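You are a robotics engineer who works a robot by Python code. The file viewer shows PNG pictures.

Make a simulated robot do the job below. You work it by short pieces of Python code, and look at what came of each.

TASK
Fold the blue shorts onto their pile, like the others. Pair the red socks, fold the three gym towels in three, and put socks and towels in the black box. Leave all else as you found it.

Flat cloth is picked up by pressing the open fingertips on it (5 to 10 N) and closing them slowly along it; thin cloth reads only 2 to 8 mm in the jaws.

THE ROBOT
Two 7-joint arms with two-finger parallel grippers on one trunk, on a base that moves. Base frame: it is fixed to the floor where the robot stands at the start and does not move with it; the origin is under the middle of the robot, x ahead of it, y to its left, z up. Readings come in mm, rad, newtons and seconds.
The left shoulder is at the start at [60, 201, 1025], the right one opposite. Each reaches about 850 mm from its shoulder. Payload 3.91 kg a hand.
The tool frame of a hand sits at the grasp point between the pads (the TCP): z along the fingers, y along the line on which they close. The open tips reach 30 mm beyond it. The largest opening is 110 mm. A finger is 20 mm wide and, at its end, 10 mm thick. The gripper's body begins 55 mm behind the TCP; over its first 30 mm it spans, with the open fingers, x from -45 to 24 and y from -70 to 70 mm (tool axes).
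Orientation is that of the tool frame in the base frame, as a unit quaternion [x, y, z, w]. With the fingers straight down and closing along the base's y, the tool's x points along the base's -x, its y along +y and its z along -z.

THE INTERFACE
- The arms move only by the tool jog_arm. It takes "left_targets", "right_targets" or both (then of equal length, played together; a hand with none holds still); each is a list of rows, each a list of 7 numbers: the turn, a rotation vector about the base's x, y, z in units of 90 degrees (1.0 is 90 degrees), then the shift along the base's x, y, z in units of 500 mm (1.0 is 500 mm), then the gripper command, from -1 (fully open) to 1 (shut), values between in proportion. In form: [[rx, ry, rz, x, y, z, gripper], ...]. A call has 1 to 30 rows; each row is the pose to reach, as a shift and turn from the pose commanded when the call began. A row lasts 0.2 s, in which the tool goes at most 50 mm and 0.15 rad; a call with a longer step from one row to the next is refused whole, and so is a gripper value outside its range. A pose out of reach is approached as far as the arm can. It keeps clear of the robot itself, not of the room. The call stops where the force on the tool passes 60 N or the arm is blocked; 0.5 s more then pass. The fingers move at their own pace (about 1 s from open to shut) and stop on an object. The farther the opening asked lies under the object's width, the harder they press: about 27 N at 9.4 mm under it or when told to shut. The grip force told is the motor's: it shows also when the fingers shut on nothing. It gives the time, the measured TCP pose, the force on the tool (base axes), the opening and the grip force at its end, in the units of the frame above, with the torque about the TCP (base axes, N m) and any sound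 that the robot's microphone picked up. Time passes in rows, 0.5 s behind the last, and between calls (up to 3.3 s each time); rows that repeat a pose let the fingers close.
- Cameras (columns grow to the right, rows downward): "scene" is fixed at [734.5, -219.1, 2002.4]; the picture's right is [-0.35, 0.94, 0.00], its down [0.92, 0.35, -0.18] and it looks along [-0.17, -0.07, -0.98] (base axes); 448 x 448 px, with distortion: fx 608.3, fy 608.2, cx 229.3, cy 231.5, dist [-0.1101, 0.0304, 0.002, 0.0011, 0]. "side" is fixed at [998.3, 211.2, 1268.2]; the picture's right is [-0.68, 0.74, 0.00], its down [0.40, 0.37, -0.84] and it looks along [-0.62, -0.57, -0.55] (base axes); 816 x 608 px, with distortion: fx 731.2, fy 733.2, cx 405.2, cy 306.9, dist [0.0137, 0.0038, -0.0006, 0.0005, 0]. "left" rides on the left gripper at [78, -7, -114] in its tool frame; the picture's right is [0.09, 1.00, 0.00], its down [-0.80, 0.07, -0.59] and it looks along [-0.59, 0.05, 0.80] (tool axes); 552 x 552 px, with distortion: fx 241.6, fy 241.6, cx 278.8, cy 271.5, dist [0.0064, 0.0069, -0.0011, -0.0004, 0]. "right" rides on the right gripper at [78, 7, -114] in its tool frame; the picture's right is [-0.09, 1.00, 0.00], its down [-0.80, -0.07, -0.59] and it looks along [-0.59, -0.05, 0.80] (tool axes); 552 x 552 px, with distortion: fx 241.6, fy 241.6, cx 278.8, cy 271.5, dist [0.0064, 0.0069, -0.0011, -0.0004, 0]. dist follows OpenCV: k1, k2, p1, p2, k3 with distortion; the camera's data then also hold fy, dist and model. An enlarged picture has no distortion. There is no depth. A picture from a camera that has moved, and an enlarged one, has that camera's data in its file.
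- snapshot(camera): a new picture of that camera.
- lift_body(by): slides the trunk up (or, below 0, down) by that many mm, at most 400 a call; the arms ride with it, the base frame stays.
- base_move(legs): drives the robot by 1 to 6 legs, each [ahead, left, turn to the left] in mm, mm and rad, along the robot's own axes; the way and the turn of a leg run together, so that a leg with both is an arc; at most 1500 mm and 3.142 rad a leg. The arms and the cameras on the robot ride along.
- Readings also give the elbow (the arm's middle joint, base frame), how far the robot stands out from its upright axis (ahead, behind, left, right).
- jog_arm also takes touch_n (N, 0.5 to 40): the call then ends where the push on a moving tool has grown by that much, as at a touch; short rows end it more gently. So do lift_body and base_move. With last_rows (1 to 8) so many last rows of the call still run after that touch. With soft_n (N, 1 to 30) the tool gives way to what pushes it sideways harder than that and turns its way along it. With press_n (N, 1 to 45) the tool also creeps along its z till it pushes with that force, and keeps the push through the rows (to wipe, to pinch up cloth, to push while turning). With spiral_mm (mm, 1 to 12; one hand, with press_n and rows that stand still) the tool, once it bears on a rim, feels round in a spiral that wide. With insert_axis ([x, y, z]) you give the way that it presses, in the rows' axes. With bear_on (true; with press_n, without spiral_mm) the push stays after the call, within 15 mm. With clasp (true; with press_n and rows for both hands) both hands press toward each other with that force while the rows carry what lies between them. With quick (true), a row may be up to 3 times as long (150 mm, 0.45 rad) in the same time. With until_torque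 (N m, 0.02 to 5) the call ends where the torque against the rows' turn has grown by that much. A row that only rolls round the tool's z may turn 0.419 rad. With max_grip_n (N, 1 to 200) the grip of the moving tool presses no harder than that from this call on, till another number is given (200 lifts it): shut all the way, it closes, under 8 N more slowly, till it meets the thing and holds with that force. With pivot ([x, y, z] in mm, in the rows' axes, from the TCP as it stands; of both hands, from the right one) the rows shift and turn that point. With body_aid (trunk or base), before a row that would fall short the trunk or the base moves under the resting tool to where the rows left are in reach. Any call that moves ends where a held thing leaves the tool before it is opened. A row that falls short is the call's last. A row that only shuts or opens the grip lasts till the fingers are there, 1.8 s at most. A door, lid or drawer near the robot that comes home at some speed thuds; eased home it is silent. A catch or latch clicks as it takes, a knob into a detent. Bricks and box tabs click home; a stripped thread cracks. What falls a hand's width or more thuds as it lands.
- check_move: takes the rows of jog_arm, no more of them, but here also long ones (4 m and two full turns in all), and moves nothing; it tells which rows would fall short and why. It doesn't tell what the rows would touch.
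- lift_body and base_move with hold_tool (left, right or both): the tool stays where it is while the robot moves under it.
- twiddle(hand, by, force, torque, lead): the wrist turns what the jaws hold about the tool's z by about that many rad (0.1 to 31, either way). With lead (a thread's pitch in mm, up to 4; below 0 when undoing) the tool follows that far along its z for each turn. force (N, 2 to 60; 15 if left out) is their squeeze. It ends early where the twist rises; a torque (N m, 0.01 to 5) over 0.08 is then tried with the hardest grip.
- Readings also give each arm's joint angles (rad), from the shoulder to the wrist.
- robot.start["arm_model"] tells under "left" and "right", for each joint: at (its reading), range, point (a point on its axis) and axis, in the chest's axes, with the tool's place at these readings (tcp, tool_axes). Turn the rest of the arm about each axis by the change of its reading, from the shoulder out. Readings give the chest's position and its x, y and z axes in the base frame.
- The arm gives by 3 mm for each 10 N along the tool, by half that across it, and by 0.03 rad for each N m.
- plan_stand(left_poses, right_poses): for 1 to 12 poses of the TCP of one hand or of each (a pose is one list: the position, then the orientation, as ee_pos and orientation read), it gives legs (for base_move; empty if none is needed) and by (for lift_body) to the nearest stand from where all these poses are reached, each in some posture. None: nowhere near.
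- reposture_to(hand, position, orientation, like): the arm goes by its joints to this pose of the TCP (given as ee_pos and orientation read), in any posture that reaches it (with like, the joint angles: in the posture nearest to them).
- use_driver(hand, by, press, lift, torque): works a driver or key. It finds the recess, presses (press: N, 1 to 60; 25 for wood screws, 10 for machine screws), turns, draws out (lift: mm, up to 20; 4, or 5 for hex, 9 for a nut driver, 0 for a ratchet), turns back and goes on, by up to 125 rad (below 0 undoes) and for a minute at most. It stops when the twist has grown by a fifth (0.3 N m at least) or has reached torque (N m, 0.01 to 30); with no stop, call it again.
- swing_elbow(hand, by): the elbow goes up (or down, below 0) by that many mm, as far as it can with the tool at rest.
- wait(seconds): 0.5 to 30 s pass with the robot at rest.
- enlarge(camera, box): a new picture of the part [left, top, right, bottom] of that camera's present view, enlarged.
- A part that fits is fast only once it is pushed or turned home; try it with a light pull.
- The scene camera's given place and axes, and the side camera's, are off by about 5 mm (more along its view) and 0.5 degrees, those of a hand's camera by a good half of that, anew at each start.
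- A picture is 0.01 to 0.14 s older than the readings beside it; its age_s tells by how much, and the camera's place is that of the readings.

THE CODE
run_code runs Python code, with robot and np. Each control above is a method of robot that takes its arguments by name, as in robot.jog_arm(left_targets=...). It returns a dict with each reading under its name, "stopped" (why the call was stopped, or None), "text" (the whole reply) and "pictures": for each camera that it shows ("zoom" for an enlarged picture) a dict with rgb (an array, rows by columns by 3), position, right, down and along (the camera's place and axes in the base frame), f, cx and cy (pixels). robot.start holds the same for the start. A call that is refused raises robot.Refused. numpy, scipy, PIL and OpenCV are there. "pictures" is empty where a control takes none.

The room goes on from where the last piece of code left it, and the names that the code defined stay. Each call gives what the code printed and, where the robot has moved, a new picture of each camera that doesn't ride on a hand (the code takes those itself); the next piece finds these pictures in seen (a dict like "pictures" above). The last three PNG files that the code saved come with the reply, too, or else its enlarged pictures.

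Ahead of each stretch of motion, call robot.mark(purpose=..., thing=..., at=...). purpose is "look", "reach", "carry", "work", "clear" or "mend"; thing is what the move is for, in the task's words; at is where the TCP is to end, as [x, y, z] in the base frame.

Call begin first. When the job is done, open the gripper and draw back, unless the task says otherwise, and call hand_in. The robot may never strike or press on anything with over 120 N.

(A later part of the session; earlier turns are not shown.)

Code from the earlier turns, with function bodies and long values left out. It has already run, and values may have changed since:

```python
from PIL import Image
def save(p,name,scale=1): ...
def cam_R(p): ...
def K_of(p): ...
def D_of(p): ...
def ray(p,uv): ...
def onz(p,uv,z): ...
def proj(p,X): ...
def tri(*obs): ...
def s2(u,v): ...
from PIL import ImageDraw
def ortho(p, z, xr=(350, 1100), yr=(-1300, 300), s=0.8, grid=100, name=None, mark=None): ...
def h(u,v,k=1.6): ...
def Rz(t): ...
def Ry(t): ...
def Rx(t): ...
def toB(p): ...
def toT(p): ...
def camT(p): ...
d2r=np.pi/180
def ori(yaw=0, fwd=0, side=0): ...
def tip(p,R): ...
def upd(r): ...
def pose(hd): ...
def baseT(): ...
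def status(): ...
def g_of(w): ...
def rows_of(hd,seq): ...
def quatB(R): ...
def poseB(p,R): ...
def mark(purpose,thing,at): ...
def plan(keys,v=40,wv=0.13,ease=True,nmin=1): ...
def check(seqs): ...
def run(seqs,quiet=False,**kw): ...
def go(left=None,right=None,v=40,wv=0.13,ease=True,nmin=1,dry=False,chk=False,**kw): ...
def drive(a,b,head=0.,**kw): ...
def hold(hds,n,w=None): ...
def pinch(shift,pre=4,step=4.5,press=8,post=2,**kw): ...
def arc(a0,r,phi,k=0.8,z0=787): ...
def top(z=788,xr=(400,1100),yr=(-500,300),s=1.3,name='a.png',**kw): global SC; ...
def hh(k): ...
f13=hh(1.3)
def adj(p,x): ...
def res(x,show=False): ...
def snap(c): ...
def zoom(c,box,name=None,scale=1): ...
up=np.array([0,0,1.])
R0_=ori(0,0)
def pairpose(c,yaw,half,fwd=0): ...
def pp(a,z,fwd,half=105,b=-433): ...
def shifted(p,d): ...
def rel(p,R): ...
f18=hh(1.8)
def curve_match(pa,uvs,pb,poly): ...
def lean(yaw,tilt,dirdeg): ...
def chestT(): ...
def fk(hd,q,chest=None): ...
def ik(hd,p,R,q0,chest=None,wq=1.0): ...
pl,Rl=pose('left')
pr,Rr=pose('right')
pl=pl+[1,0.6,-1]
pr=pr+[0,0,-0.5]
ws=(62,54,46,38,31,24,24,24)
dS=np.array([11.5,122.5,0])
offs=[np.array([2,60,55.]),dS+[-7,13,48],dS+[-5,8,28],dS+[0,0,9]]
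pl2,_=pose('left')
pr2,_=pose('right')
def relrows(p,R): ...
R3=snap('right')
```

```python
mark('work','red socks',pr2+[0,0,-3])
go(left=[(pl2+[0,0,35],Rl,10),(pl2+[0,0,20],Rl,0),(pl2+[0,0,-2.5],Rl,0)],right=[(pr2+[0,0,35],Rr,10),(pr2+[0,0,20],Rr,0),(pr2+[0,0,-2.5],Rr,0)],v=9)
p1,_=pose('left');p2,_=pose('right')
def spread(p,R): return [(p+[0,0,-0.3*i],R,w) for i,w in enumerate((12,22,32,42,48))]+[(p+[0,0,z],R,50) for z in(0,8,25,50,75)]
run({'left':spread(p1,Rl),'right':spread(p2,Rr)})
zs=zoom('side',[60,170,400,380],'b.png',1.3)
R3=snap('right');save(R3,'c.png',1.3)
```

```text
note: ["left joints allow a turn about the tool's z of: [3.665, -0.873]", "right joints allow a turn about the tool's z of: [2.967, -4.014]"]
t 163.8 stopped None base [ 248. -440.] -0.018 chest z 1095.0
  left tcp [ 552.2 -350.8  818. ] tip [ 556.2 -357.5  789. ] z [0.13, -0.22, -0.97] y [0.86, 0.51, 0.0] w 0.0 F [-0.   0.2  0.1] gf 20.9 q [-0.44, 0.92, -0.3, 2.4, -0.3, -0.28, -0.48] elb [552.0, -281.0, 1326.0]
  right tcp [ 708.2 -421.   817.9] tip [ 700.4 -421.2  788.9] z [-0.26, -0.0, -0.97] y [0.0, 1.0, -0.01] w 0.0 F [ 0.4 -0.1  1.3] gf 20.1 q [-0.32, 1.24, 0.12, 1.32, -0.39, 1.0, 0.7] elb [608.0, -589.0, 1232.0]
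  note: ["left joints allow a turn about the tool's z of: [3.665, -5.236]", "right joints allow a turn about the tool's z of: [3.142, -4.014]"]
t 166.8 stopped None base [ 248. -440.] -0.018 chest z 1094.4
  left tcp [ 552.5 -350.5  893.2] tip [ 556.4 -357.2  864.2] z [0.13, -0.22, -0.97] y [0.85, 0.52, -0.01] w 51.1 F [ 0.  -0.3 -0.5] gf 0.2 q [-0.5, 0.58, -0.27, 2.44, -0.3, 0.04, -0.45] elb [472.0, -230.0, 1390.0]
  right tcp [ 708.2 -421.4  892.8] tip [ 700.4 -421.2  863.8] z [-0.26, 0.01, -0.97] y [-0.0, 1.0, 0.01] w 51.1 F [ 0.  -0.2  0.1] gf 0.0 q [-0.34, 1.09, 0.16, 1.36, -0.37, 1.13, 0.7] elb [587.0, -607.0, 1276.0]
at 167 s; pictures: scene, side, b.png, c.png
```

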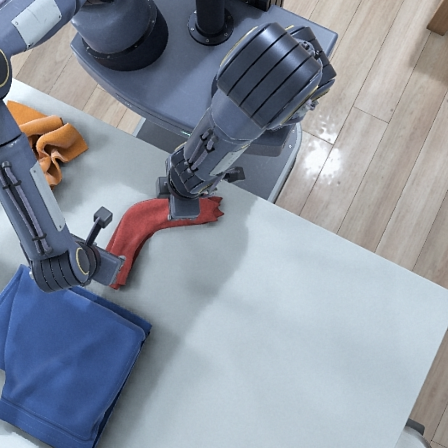

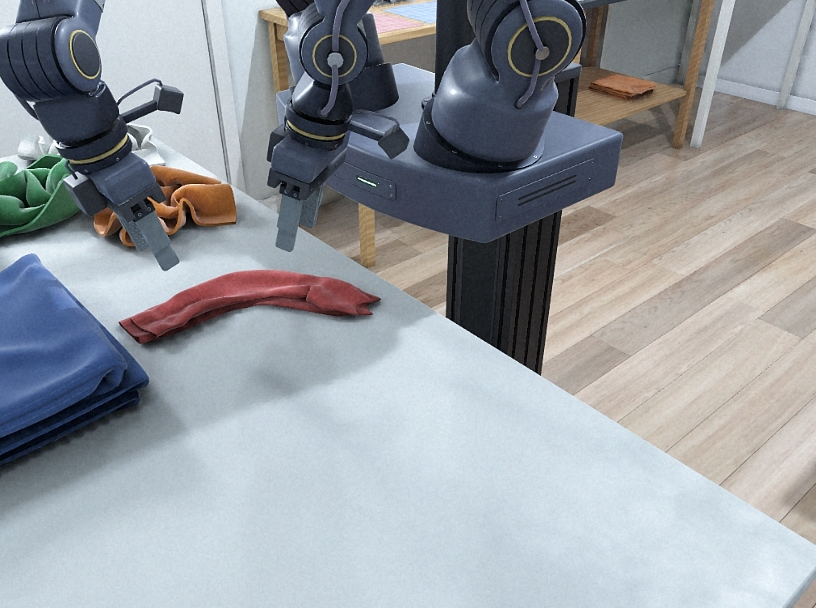

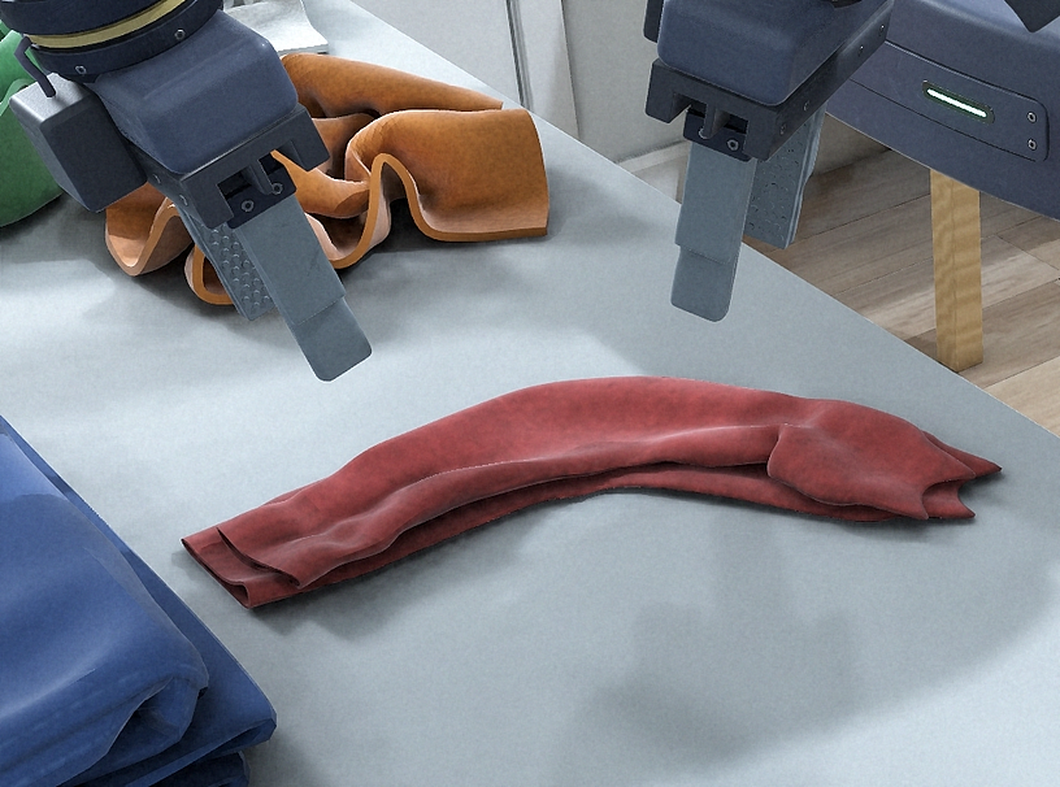

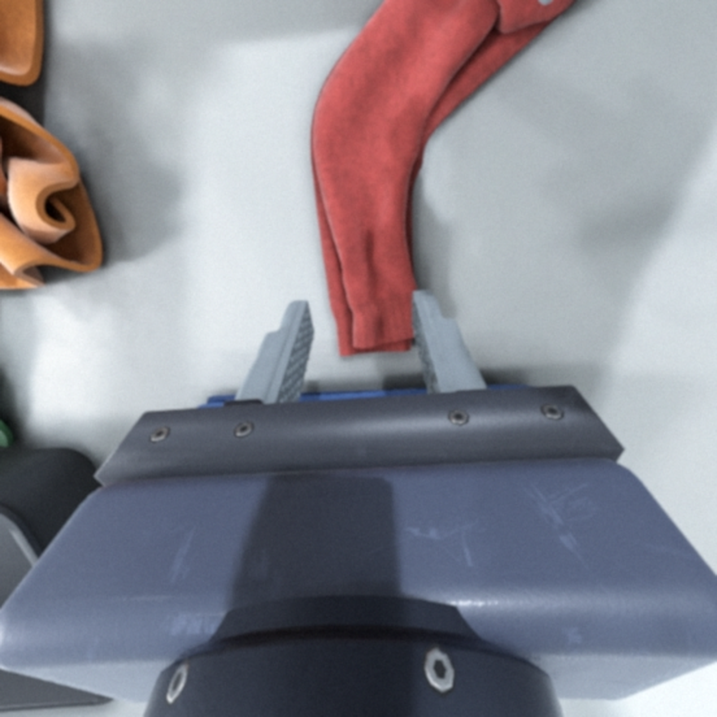

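```python
mark('reach','gym towels',[560,-700,950])
go(left=[(tip([665,-285,960],R0_),R0_,50)],right=[(tip([720,-560,990],R0_),R0_,50)],v=40,quiet=True)
drive(130,-700,0);status()
L4=snap('left');R4=snap('right');save(L4,'b.png',1.6);save(R4,'c.png',1.6)
ortho(R4,800,xr=(430,1000),yr=(-1150,-520),s=1.8,grid=50,name='a.png')
```

```text
note: ["left joints allow a turn about the tool's z of: [3.665, -3.84]", "right joints allow a turn about the tool's z of: [3.665, -4.014]"]
t 171.3 stopped None base [ 136. -707.] 0.007 chest z 1094.7
  left tcp [ 546.4 -545.5  989.4] tip [ 546.4 -545.3  959.4] z [-0.0, 0.01, -1.0] y [-0.01, 1.0, 0.01] w 51.1 F [-0.2  0.1 -0.7] gf 0.0 q [-0.72, 0.53, -0.66, 1.93, -0.06, 0.82, 0.17] elb [317.0, -513.0, 1408.0]
  right tcp [ 607.3 -818.2 1019.4] tip [ 607.4 -818.3  989.4] z [0.0, -0.0, -1.0] y [-0.02, 1.0, -0.0] w 51.1 F [-0.1 -0.1  0.4] gf 0.1 q [-0.22, 0.58, 0.11, 1.65, -0.46, 1.08, 0.56] elb [374.0, -968.0, 1374.0]
at 171 s; pictures: scene, side, b.png, c.png, a.png
```

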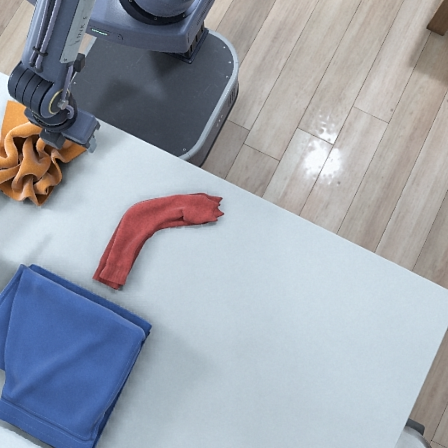

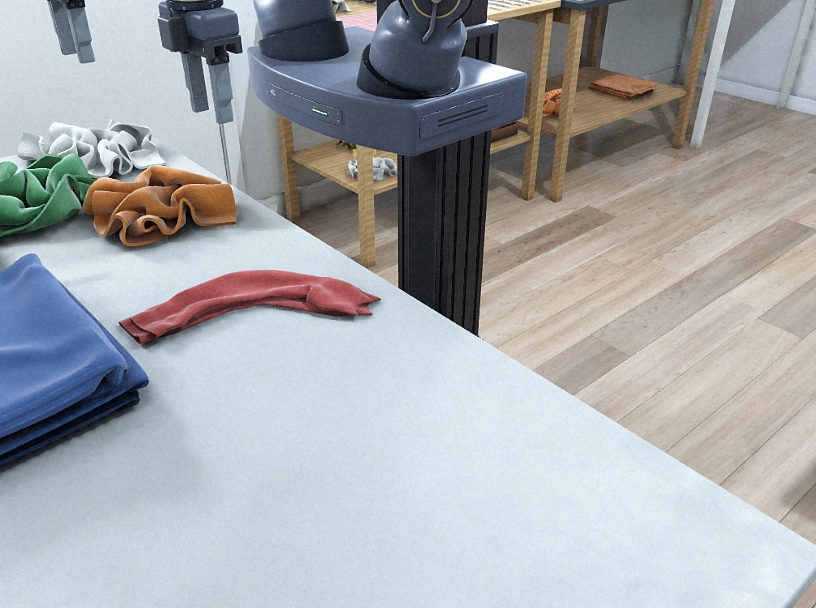

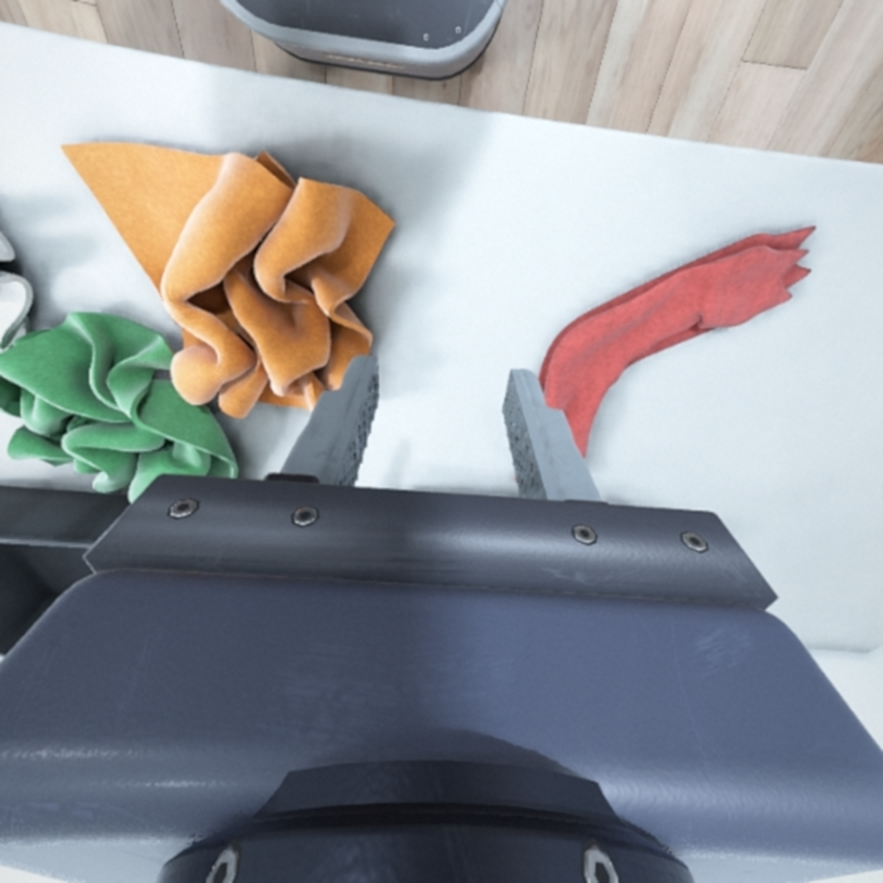

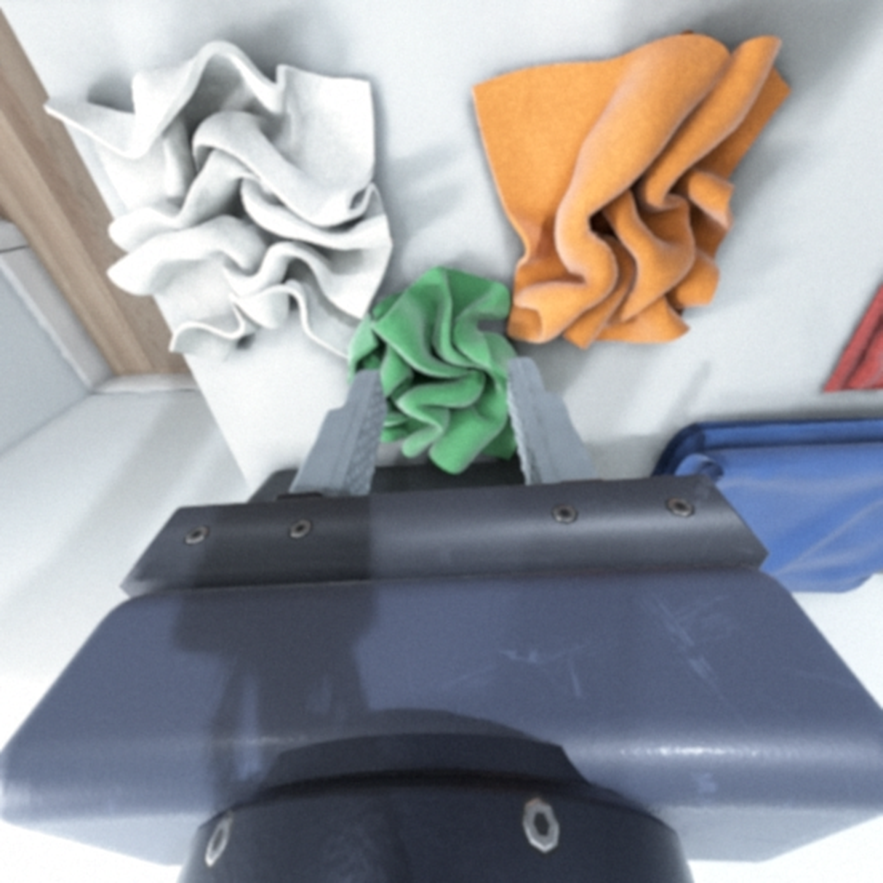

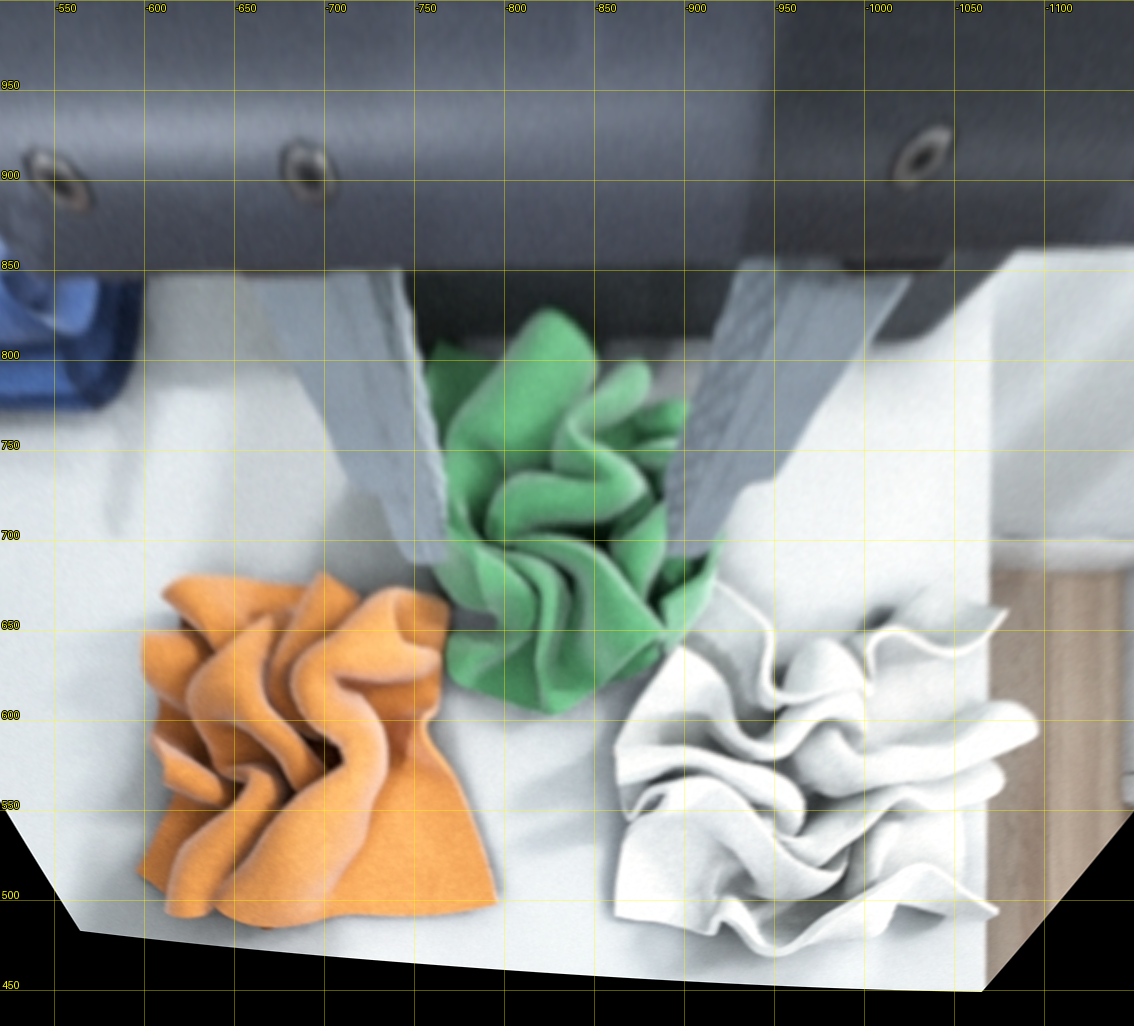

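```python
zo_l=zoom('left',[30,70,260,300],'a.png',1.8)
zo_r=zoom('right',[285,10,505,230],'b.png',1.8)
zo_s=zoom('side',[70,140,250,270],'c.png',1.3)
```

```text
at 171 s; pictures: a.png, b.png, c.png
```

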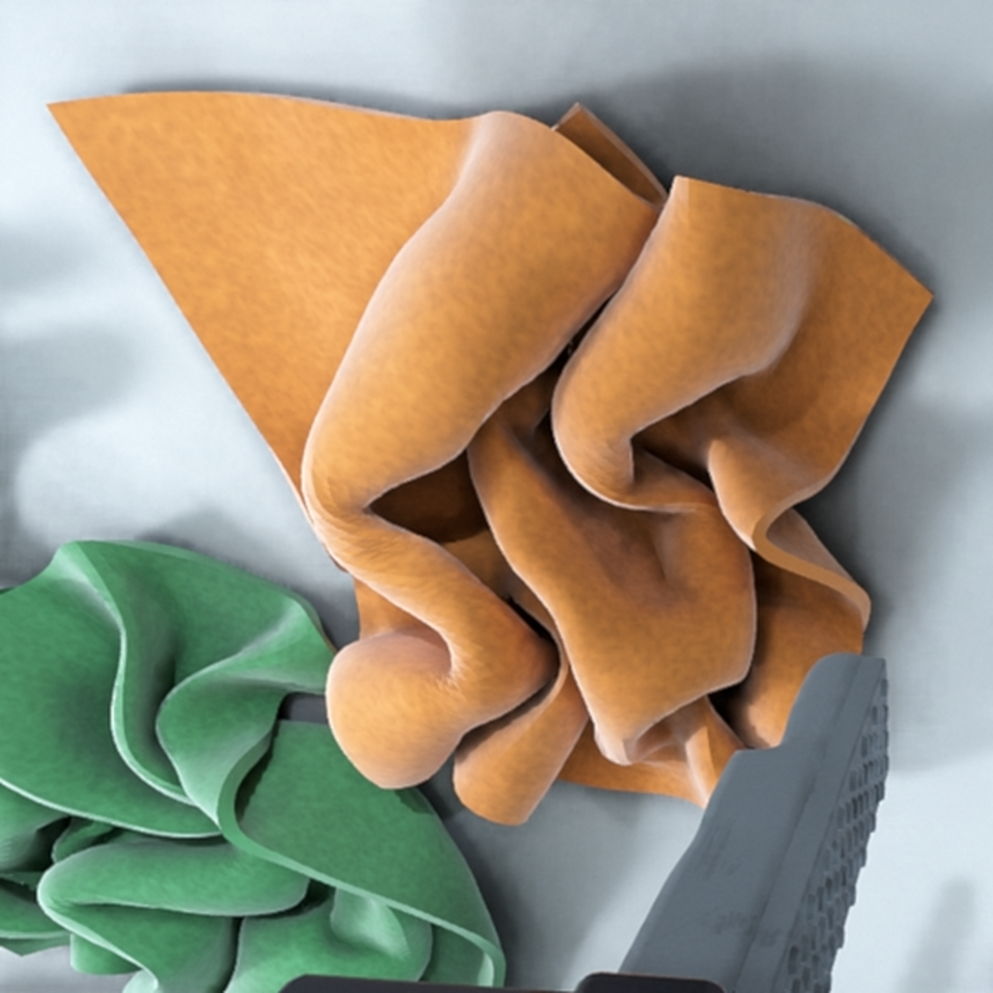

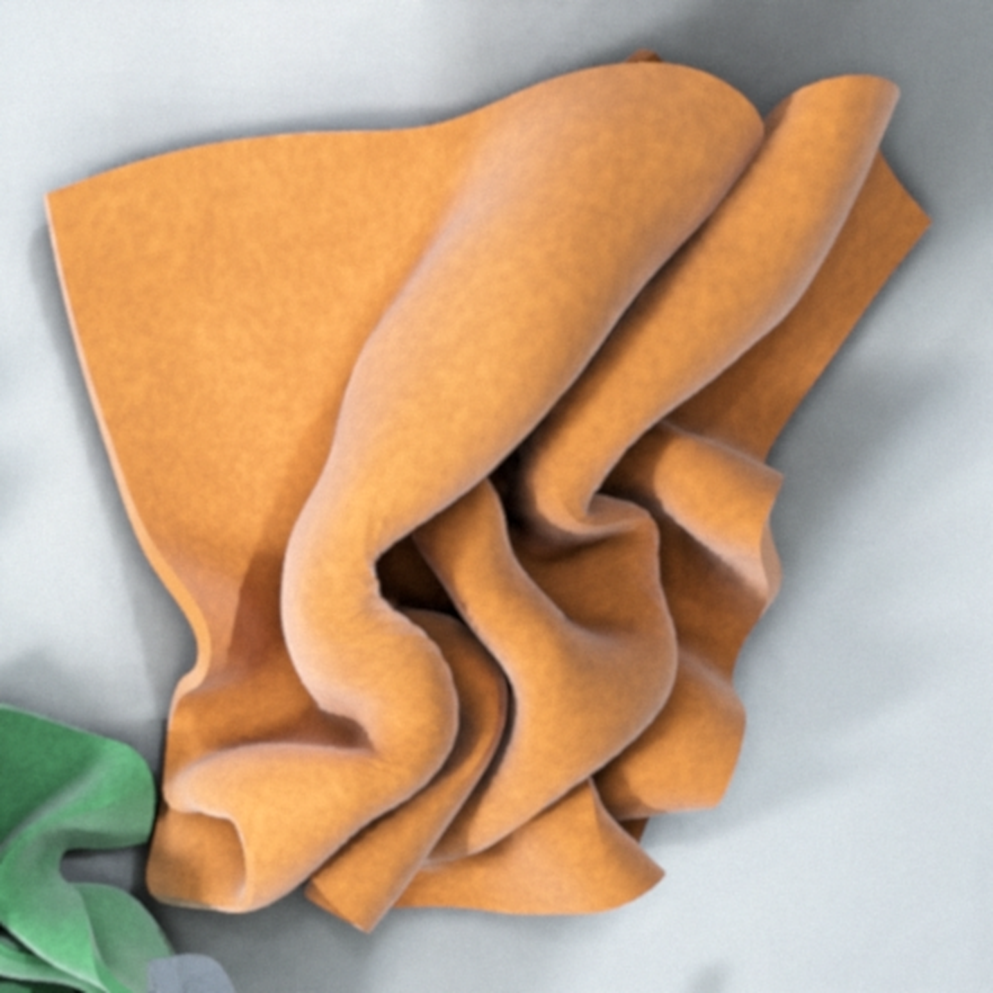

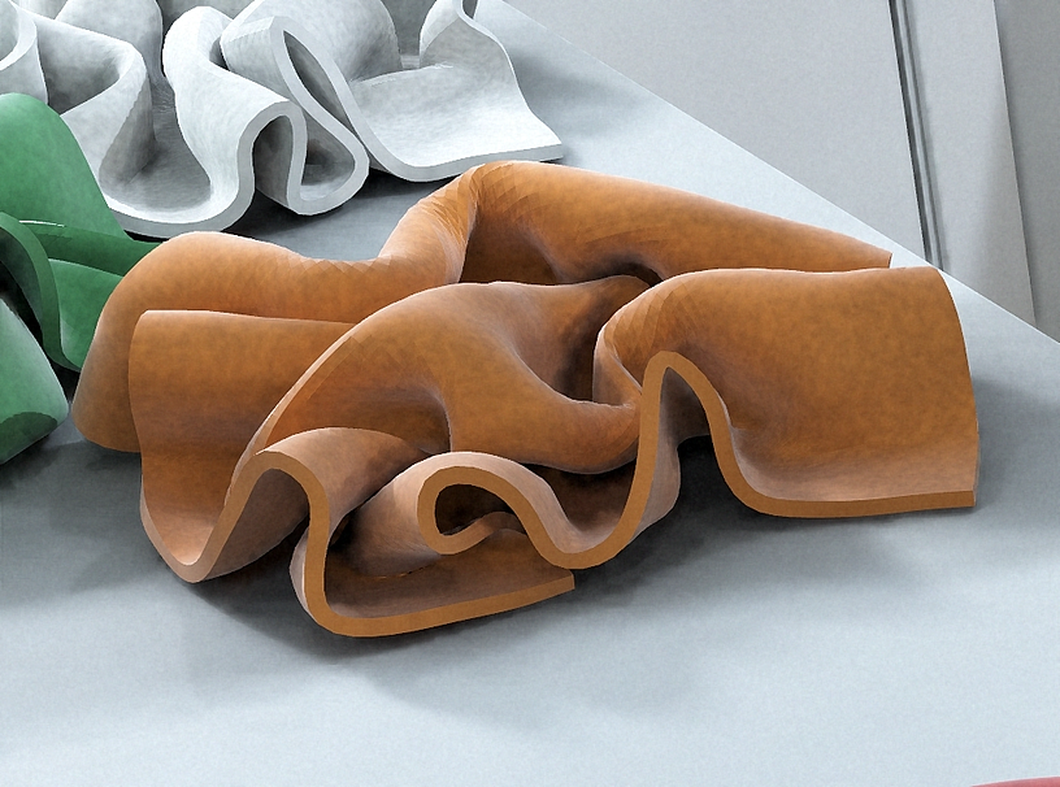

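```python
pts=[((50,104),(47,195)),((440,121),(420,129)),((520,115),(620,66)),((658,207),(765,130)),((578,103),(642,50)),((678,177),(810,85)),((760,195),(898,88)),((933,296),(931,222))]
P=[]
for a,b in pts:
    X,e=tri((zo_l,f18(*a)),(zo_r,f18(*b)));P.append(X);print(X,e)
print(np.linalg.norm(np.diff(P,axis=0),axis=1))
print('left edge',onz(zo_s,[f13(974,500),f13(760,510),f13(574,582),f13(350,630)],781))
```

```text
[ 496.1 -795.5  791.5] [1.0, 1.0]
[ 490.3 -708.6  782.8] [0.5, 0.5]
[ 485.9 -677.1  810.4] [1.0, 1.0]
[ 499.2 -646.8  816.6] [0.2, 0.2]
[ 482.5 -668.2  798.7] [0.6, 0.6]
[ 492.9 -641.   818.2] [0.4, 0.4]
[ 494.6 -622.9  818. ] [0.4, 0.4]
[ 515.6 -586.3  786.4] [0.1, 0.1]
[87.6 42.1 33.7 32.5 35.  18.2 52.8]
left edge [[ 516.  -585.6  781. ]
 [ 558.8 -616.2  781. ]
 [ 611.1 -611.5  781. ]
 [ 662.  -624.3  781. ]]
at 171 s; pictures: none, as the robot has not moved
```

```python
def corner_pose(C,e,side,w=48,inset=12,tilt=5,z=781.5):
    """C corner, e = direction (deg) of the side edge leading away from the held edge; side +1 left hand, -1 right hand"""
    d=np.array([np.cos(e*d2r),np.sin(e*d2r),0]);u=np.array([d[1],-d[0],0])*side
    R=lean(e-90*side,tilt,e)
    return np.array([C[0],C[1],z])+u*inset+d*(w/2-3),R
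gA,RA=corner_pose((516,-586),-35,1);gB,RB=corner_pose((496,-794),12,-1,inset=13)
print(gA,gB)
kl=[(tip(gA+[0,8,70],RA),RA,48),(tip(gA+up*22,RA),RA,48)];kr=[(tip(gB+[5,-5,70],RB),RB,48),(tip(gB+up*22,RB),RB,48)]
q=go(left=kl,right=kr,dry=True)
mark('reach','gym towels',tip(gA,RA))
go(left=kl,right=kr,v=35,wv=0.14)
L3=snap('left');R3=snap('right')
def overlay(p,pts,name,scale=1.5,r=3):
    im=Image.fromarray(p['rgb']).resize((int(p['rgb'].shape[1]*scale),int(p['rgb'].shape[0]*scale)),Image.LANCZOS);D=ImageDraw.Draw(im)
    for poly in pts:
        uv=(proj(p,poly)+0.5)*scale
        D.line([tuple(x) for x in uv]+[tuple(uv[0])],fill=(255,0,255),width=1)
    im.save(name)
def feet(g,R,w): return [[g+R[:,1]*s*y+R[:,0]*x for x,y in((-10,w/2),(10,w/2),(10,w/2+10),(-10,w/2+10))] for s in(1,-1)]
overlay(L3,feet(gA,RA,48),'a.png');overlay(R3,feet(gB,RB,48),'b.png')
```

```text
[ 526.3 -607.9  781.5] [ 513.8 -776.9  781.5]
check 19 rows: every row is in reach
  note: ["left joints allow a turn about the tool's z of: [2.094, -5.934]", "right joints allow a turn about the tool's z of: [5.411, -2.793]"]
t 175.5 stopped None base [ 136. -707.] 0.007 chest z 1095.1
  left tcp [ 523.5 -607.6  833.7] tip [ 525.6 -609.1  803.8] z [0.07, -0.05, -1.0] y [0.82, -0.57, 0.08] w 48.1 F [-0.1 -0.  -0.4] gf 0.0 q [-0.37, 0.87, -0.19, 2.06, -0.62, 0.27, -1.36] elb [431.0, -520.0, 1331.0]
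  right tcp [ 510.5 -778.8  833.7] tip [ 512.9 -778.2  803.8] z [0.08, 0.02, -1.0] y [-0.97, -0.21, -0.08] w 48.1 F [-0.2 -0.   0.2] gf 0.0 q [-0.19, 0.9, 0.15, 2.08, -1.22, 0.48, -0.33] elb [452.0, -934.0, 1309.0]
at 176 s; pictures: scene, side, a.png, b.png
```

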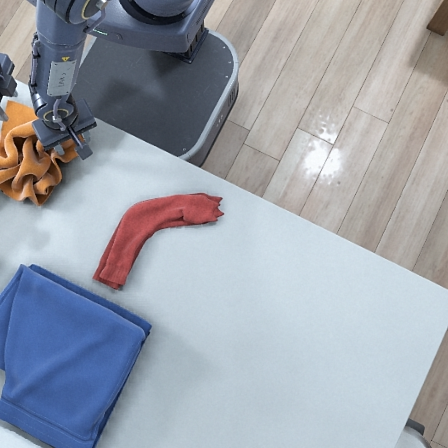

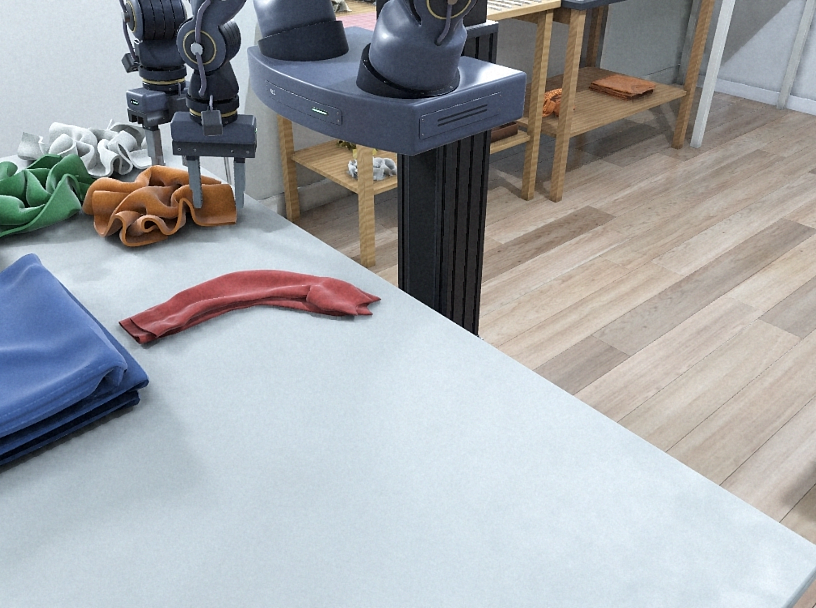

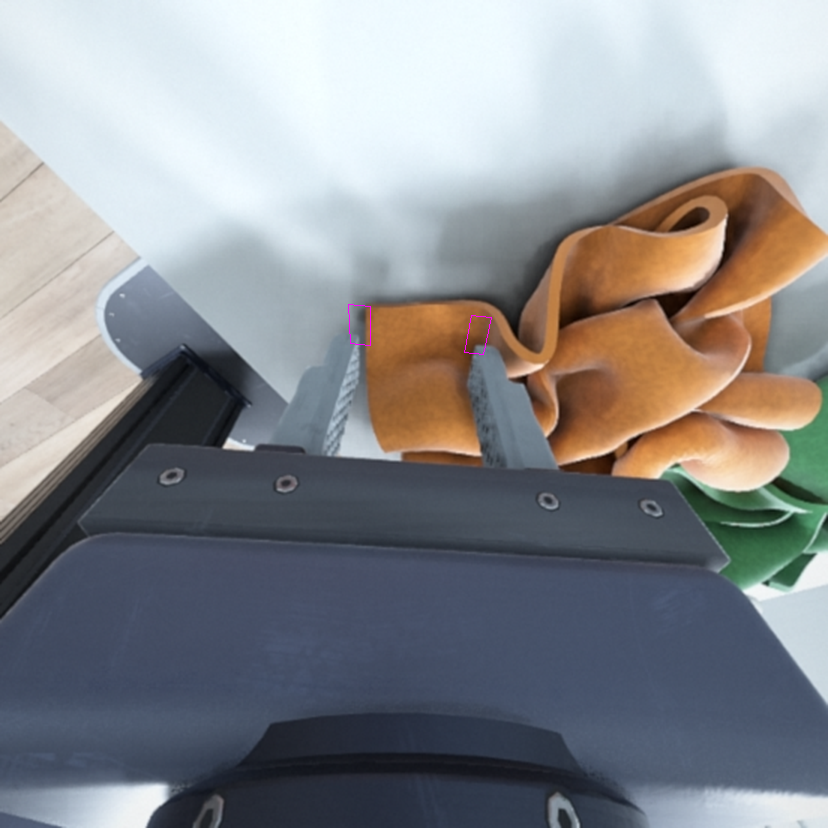

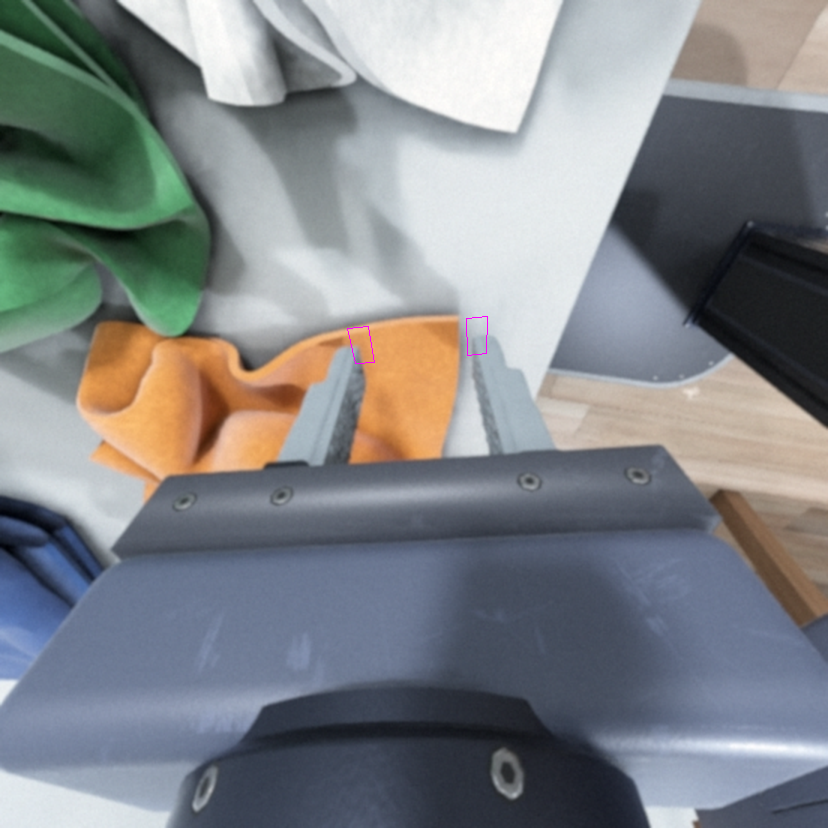

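```python
gA=gA+np.array([-0.82,0.57,0])*3.5;gB=gB+[0,1.5,0]
go(left=[(tip(gA+up*3,RA),RA,48)],right=[(tip(gB+up*3,RB),RB,48)],v=10,quiet=True)
pinch({'left':[0,0,0],'right':[0,0,0]},pre=5,step=5,press=7)
zl=zoom('left',[130,100,430,400],'a.png',1.4);zr=zoom('right',[130,100,430,400],'b.png',1.4)
```

```text
note: ["left joints allow a turn about the tool's z of: [2.269, -6.109]", "right joints allow a turn about the tool's z of: [5.411, -2.793]"]
  note: ['left_mean force: [0.39, -0.79, 6.99]', 'right_mean force: [0.19, 0.21, 7.01]', "left joints allow a turn about the tool's z of: [2.269, -6.109]", "right joints allow a turn about the tool's z of: [5.411, -2.793]"]
t 192.5 stopped None base [ 136. -707.] 0.007 chest z 1095.1
  left tcp [ 521.9 -605.   812.7] tip [ 524.2 -606.7  782.8] z [0.08, -0.06, -1.0] y [0.82, -0.57, 0.1] w 6.7 F [ 0.1 -1.1  7.2] gf 12.2 q [-0.39, 0.94, -0.24, 2.06, -0.64, 0.18, -1.33] elb [442.0, -534.0, 1318.0]
  right tcp [ 512.8 -775.   812.4] tip [ 515.5 -774.4  782.5] z [0.09, 0.02, -1.0] y [-0.97, -0.21, -0.09] w 7.0 F [1.5 1.  7.6] gf 15.1 q [-0.24, 0.97, 0.08, 2.05, -1.3, 0.43, -0.23] elb [463.0, -913.0, 1297.0]
at 193 s; pictures: scene, side, a.png, b.png
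```

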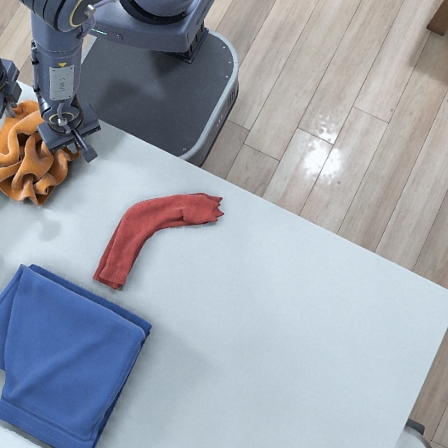

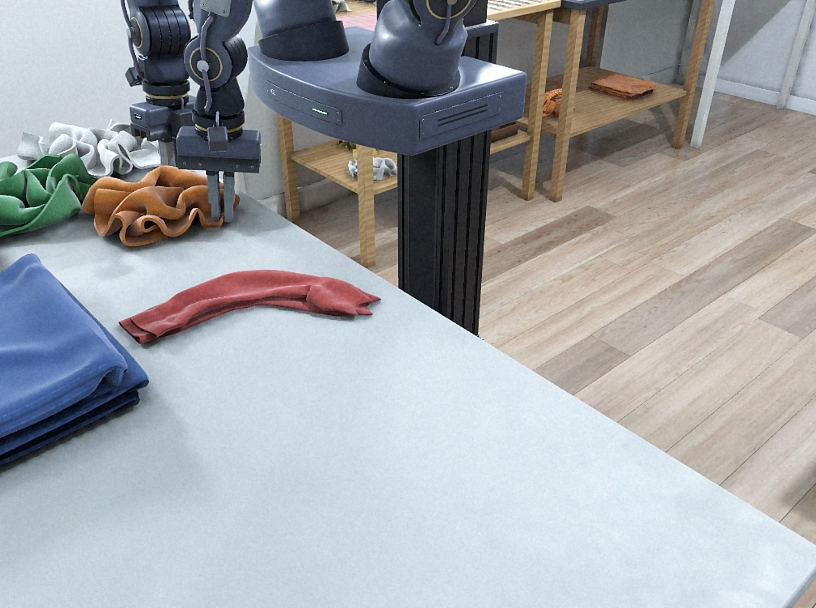

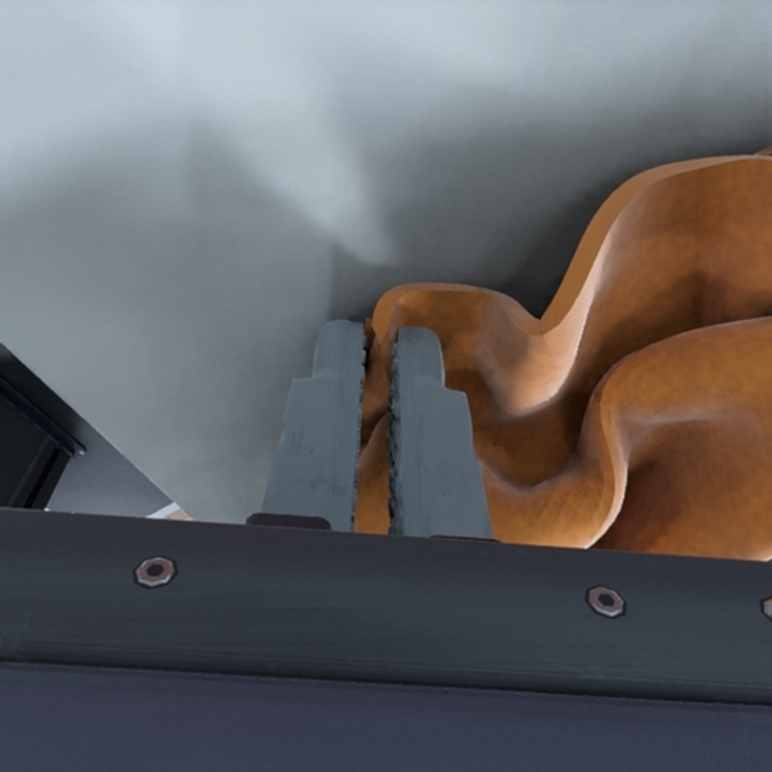

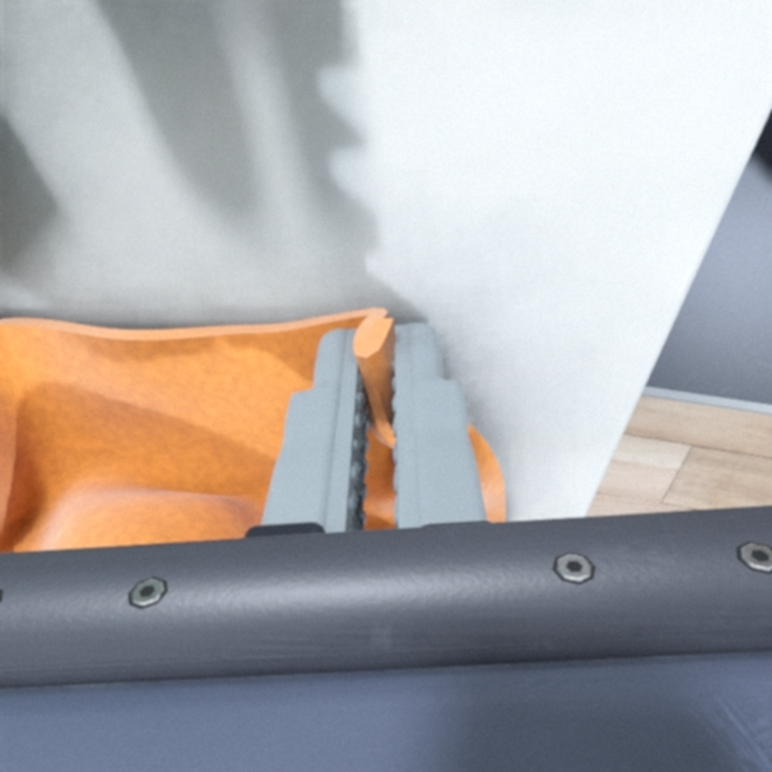

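```python
def TL(fwd=0): return lean(-90,abs(fwd),0 if fwd>=0 else 180)
def TR(fwd=0): return lean(90,abs(fwd),0 if fwd>=0 else 180)
def two(a,b,z,span,fwd=0,w=0,fr=None):
    Rl=TL(fwd);Rr=TR(fwd if fr is None else fr)
    return (tip([a,b+span/2,z],Rl),Rl,w),(tip([a,b-span/2,z],Rr),Rr,w)
def go2(ks,**kw): return go(left=[k[0] for k in ks],right=[k[1] for k in ks],**kw)
R_=lean(-110,5,-20)
k0=((tip([528,-590,850],R_),R_,0),(tip([522,-785,850],RB),lean(96,5,5),0))
ks=[k0,two(545,-685,980,245,5),two(570,-690,1170,255,10)]
q=go2(ks,dry=True)
mark('work','gym towels',ks[-1][0][0])
go2(ks,v=32)
L3=snap('left');R3=snap('right');save(L3,'a.png',1.3);save(R3,'b.png',1.3)
```

```text
check 12 rows: every row is in reach
  note: ["left joints allow a turn about the tool's z of: [1.92, -4.189]", "right joints allow a turn about the tool's z of: [4.014, -2.269]"]
t 195.6 stopped None base [ 136. -707.] 0.007 chest z 1095.0
  left tcp [ 564.4 -562.1 1197.6] tip [ 569.3 -561.9 1168. ] z [0.16, 0.0, -0.99] y [0.99, -0.0, 0.16] w 6.3 F [-0.2  0.3 -0.9] gf 10.9 q [-0.55, 0.21, -0.13, 1.57, -0.37, 1.36, -1.11] elb [247.0, -428.0, 1418.0]
  right tcp [ 563.6 -817.6 1197.1] tip [ 568.6 -817.8 1167.5] z [0.16, -0.01, -0.99] y [-0.99, 0.0, -0.16] w 6.7 F [-0.2  0.1 -0.4] gf 13.7 q [-0.12, 0.28, 0.5, 1.56, -0.52, 1.43, -0.88] elb [284.0, -1011.0, 1405.0]
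at 197 s; pictures: scene, side, a.png, b.png
```

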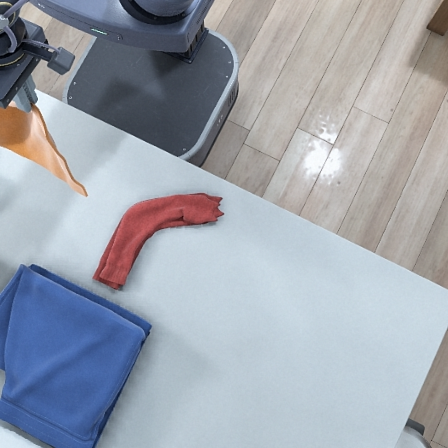

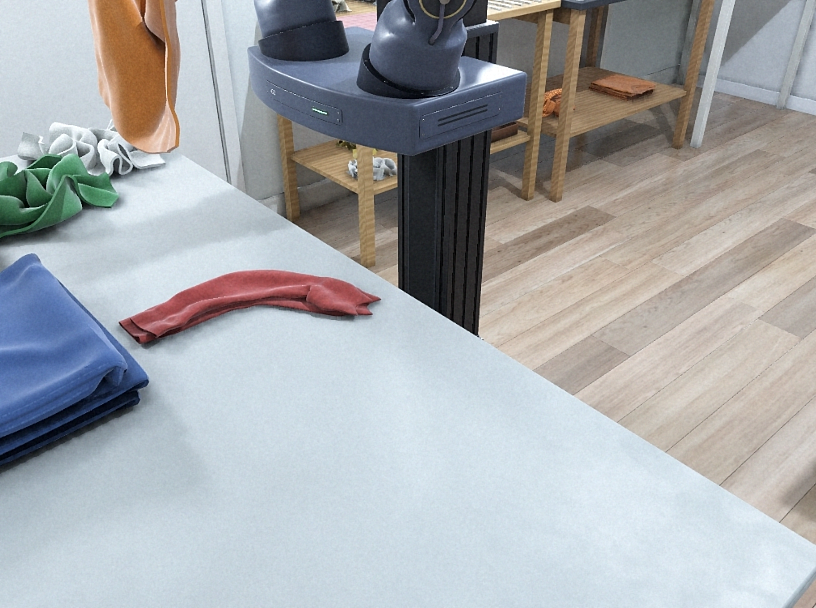

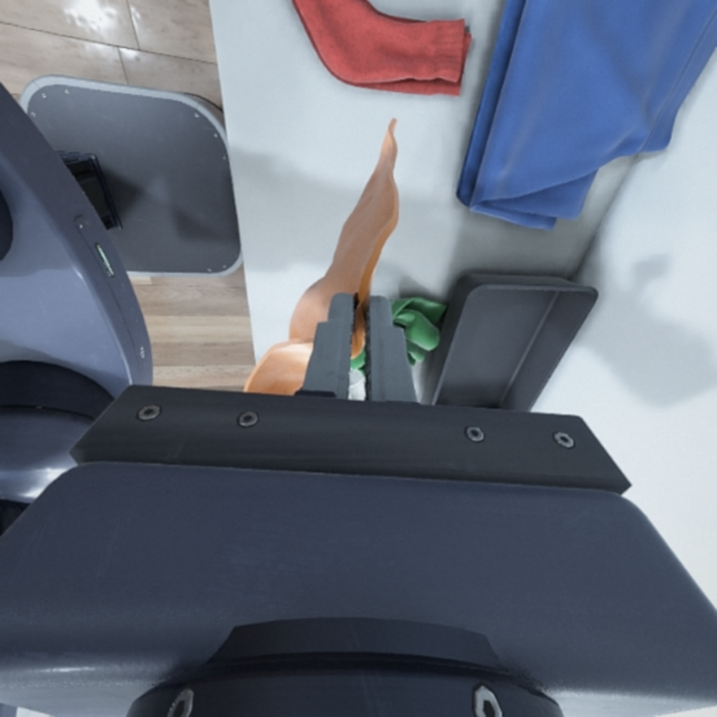

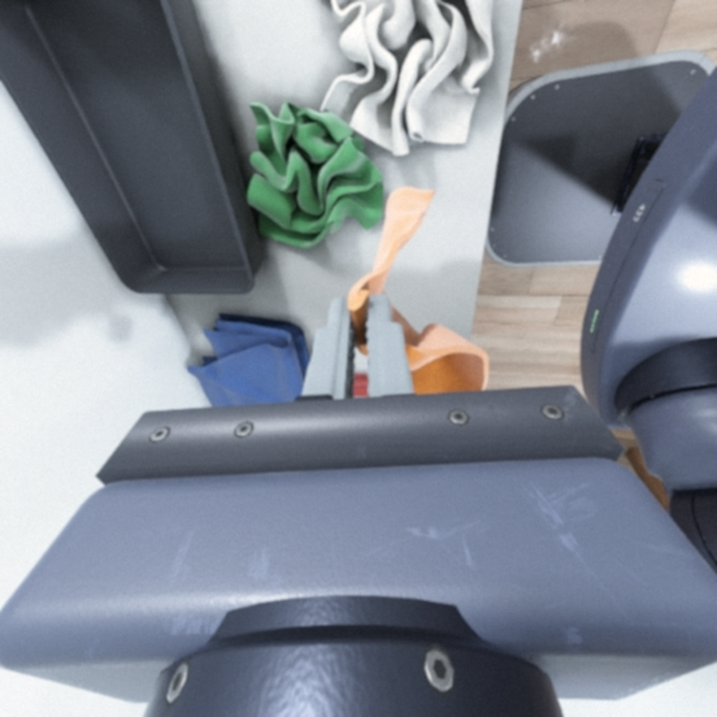

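```python
go2([two(570,-690,1168,420,10)],v=5,ease=False,touch_n=2.5)
print(pose('left')[0]-pose('right')[0])
L3=snap('left');R3=snap('right');save(L3,'a.png',1.3);save(R3,'b.png',1.3)
```

```text
STOPPED stopped in row 16 (left hand): the force on the tool changed by as much as was asked; the commanded pose now lies on the row's line, as far along as the tool got
  note: ["left joints allow a turn about the tool's z of: [1.745, -4.363]", "right joints allow a turn about the tool's z of: [4.189, -1.92]", "stopped in row 16 (left hand): the force on the tool changed by as much as was asked; the commanded pose now lies on the row's line, as far along as the tool got"]
t 203.5 stopped stopped in row 16 (left hand): the force on the tool changed by as much as was asked; the commanded pose now lies on the row's line, as far along as the tool got base [ 136. -707.] 0.007 chest z 1095.0
  left tcp [ 565.2 -494.5 1197.6] tip [ 570.4 -494.6 1168. ] z [0.17, -0.0, -0.99] y [0.99, -0.0, 0.17] w 6.3 F [-0.4 -2.2 -0.8] gf 11.2 q [-0.43, 0.13, -0.18, 1.59, -0.36, 1.35, -1.3] elb [227.0, -410.0, 1416.0]
  right tcp [ 564.5 -885.4 1197.9] tip [ 569.9 -885.4 1168.4] z [0.18, 0.0, -0.98] y [-0.98, 0.0, -0.18] w 6.7 F [-0.3  1.9 -0.4] gf 15.0 q [0.02, 0.16, 0.44, 1.6, -0.47, 1.38, -1.09] elb [247.0, -1026.0, 1408.0]
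[  0.7 390.9  -0.3]
at 205 s; pictures: scene, side, a.png, b.png
```

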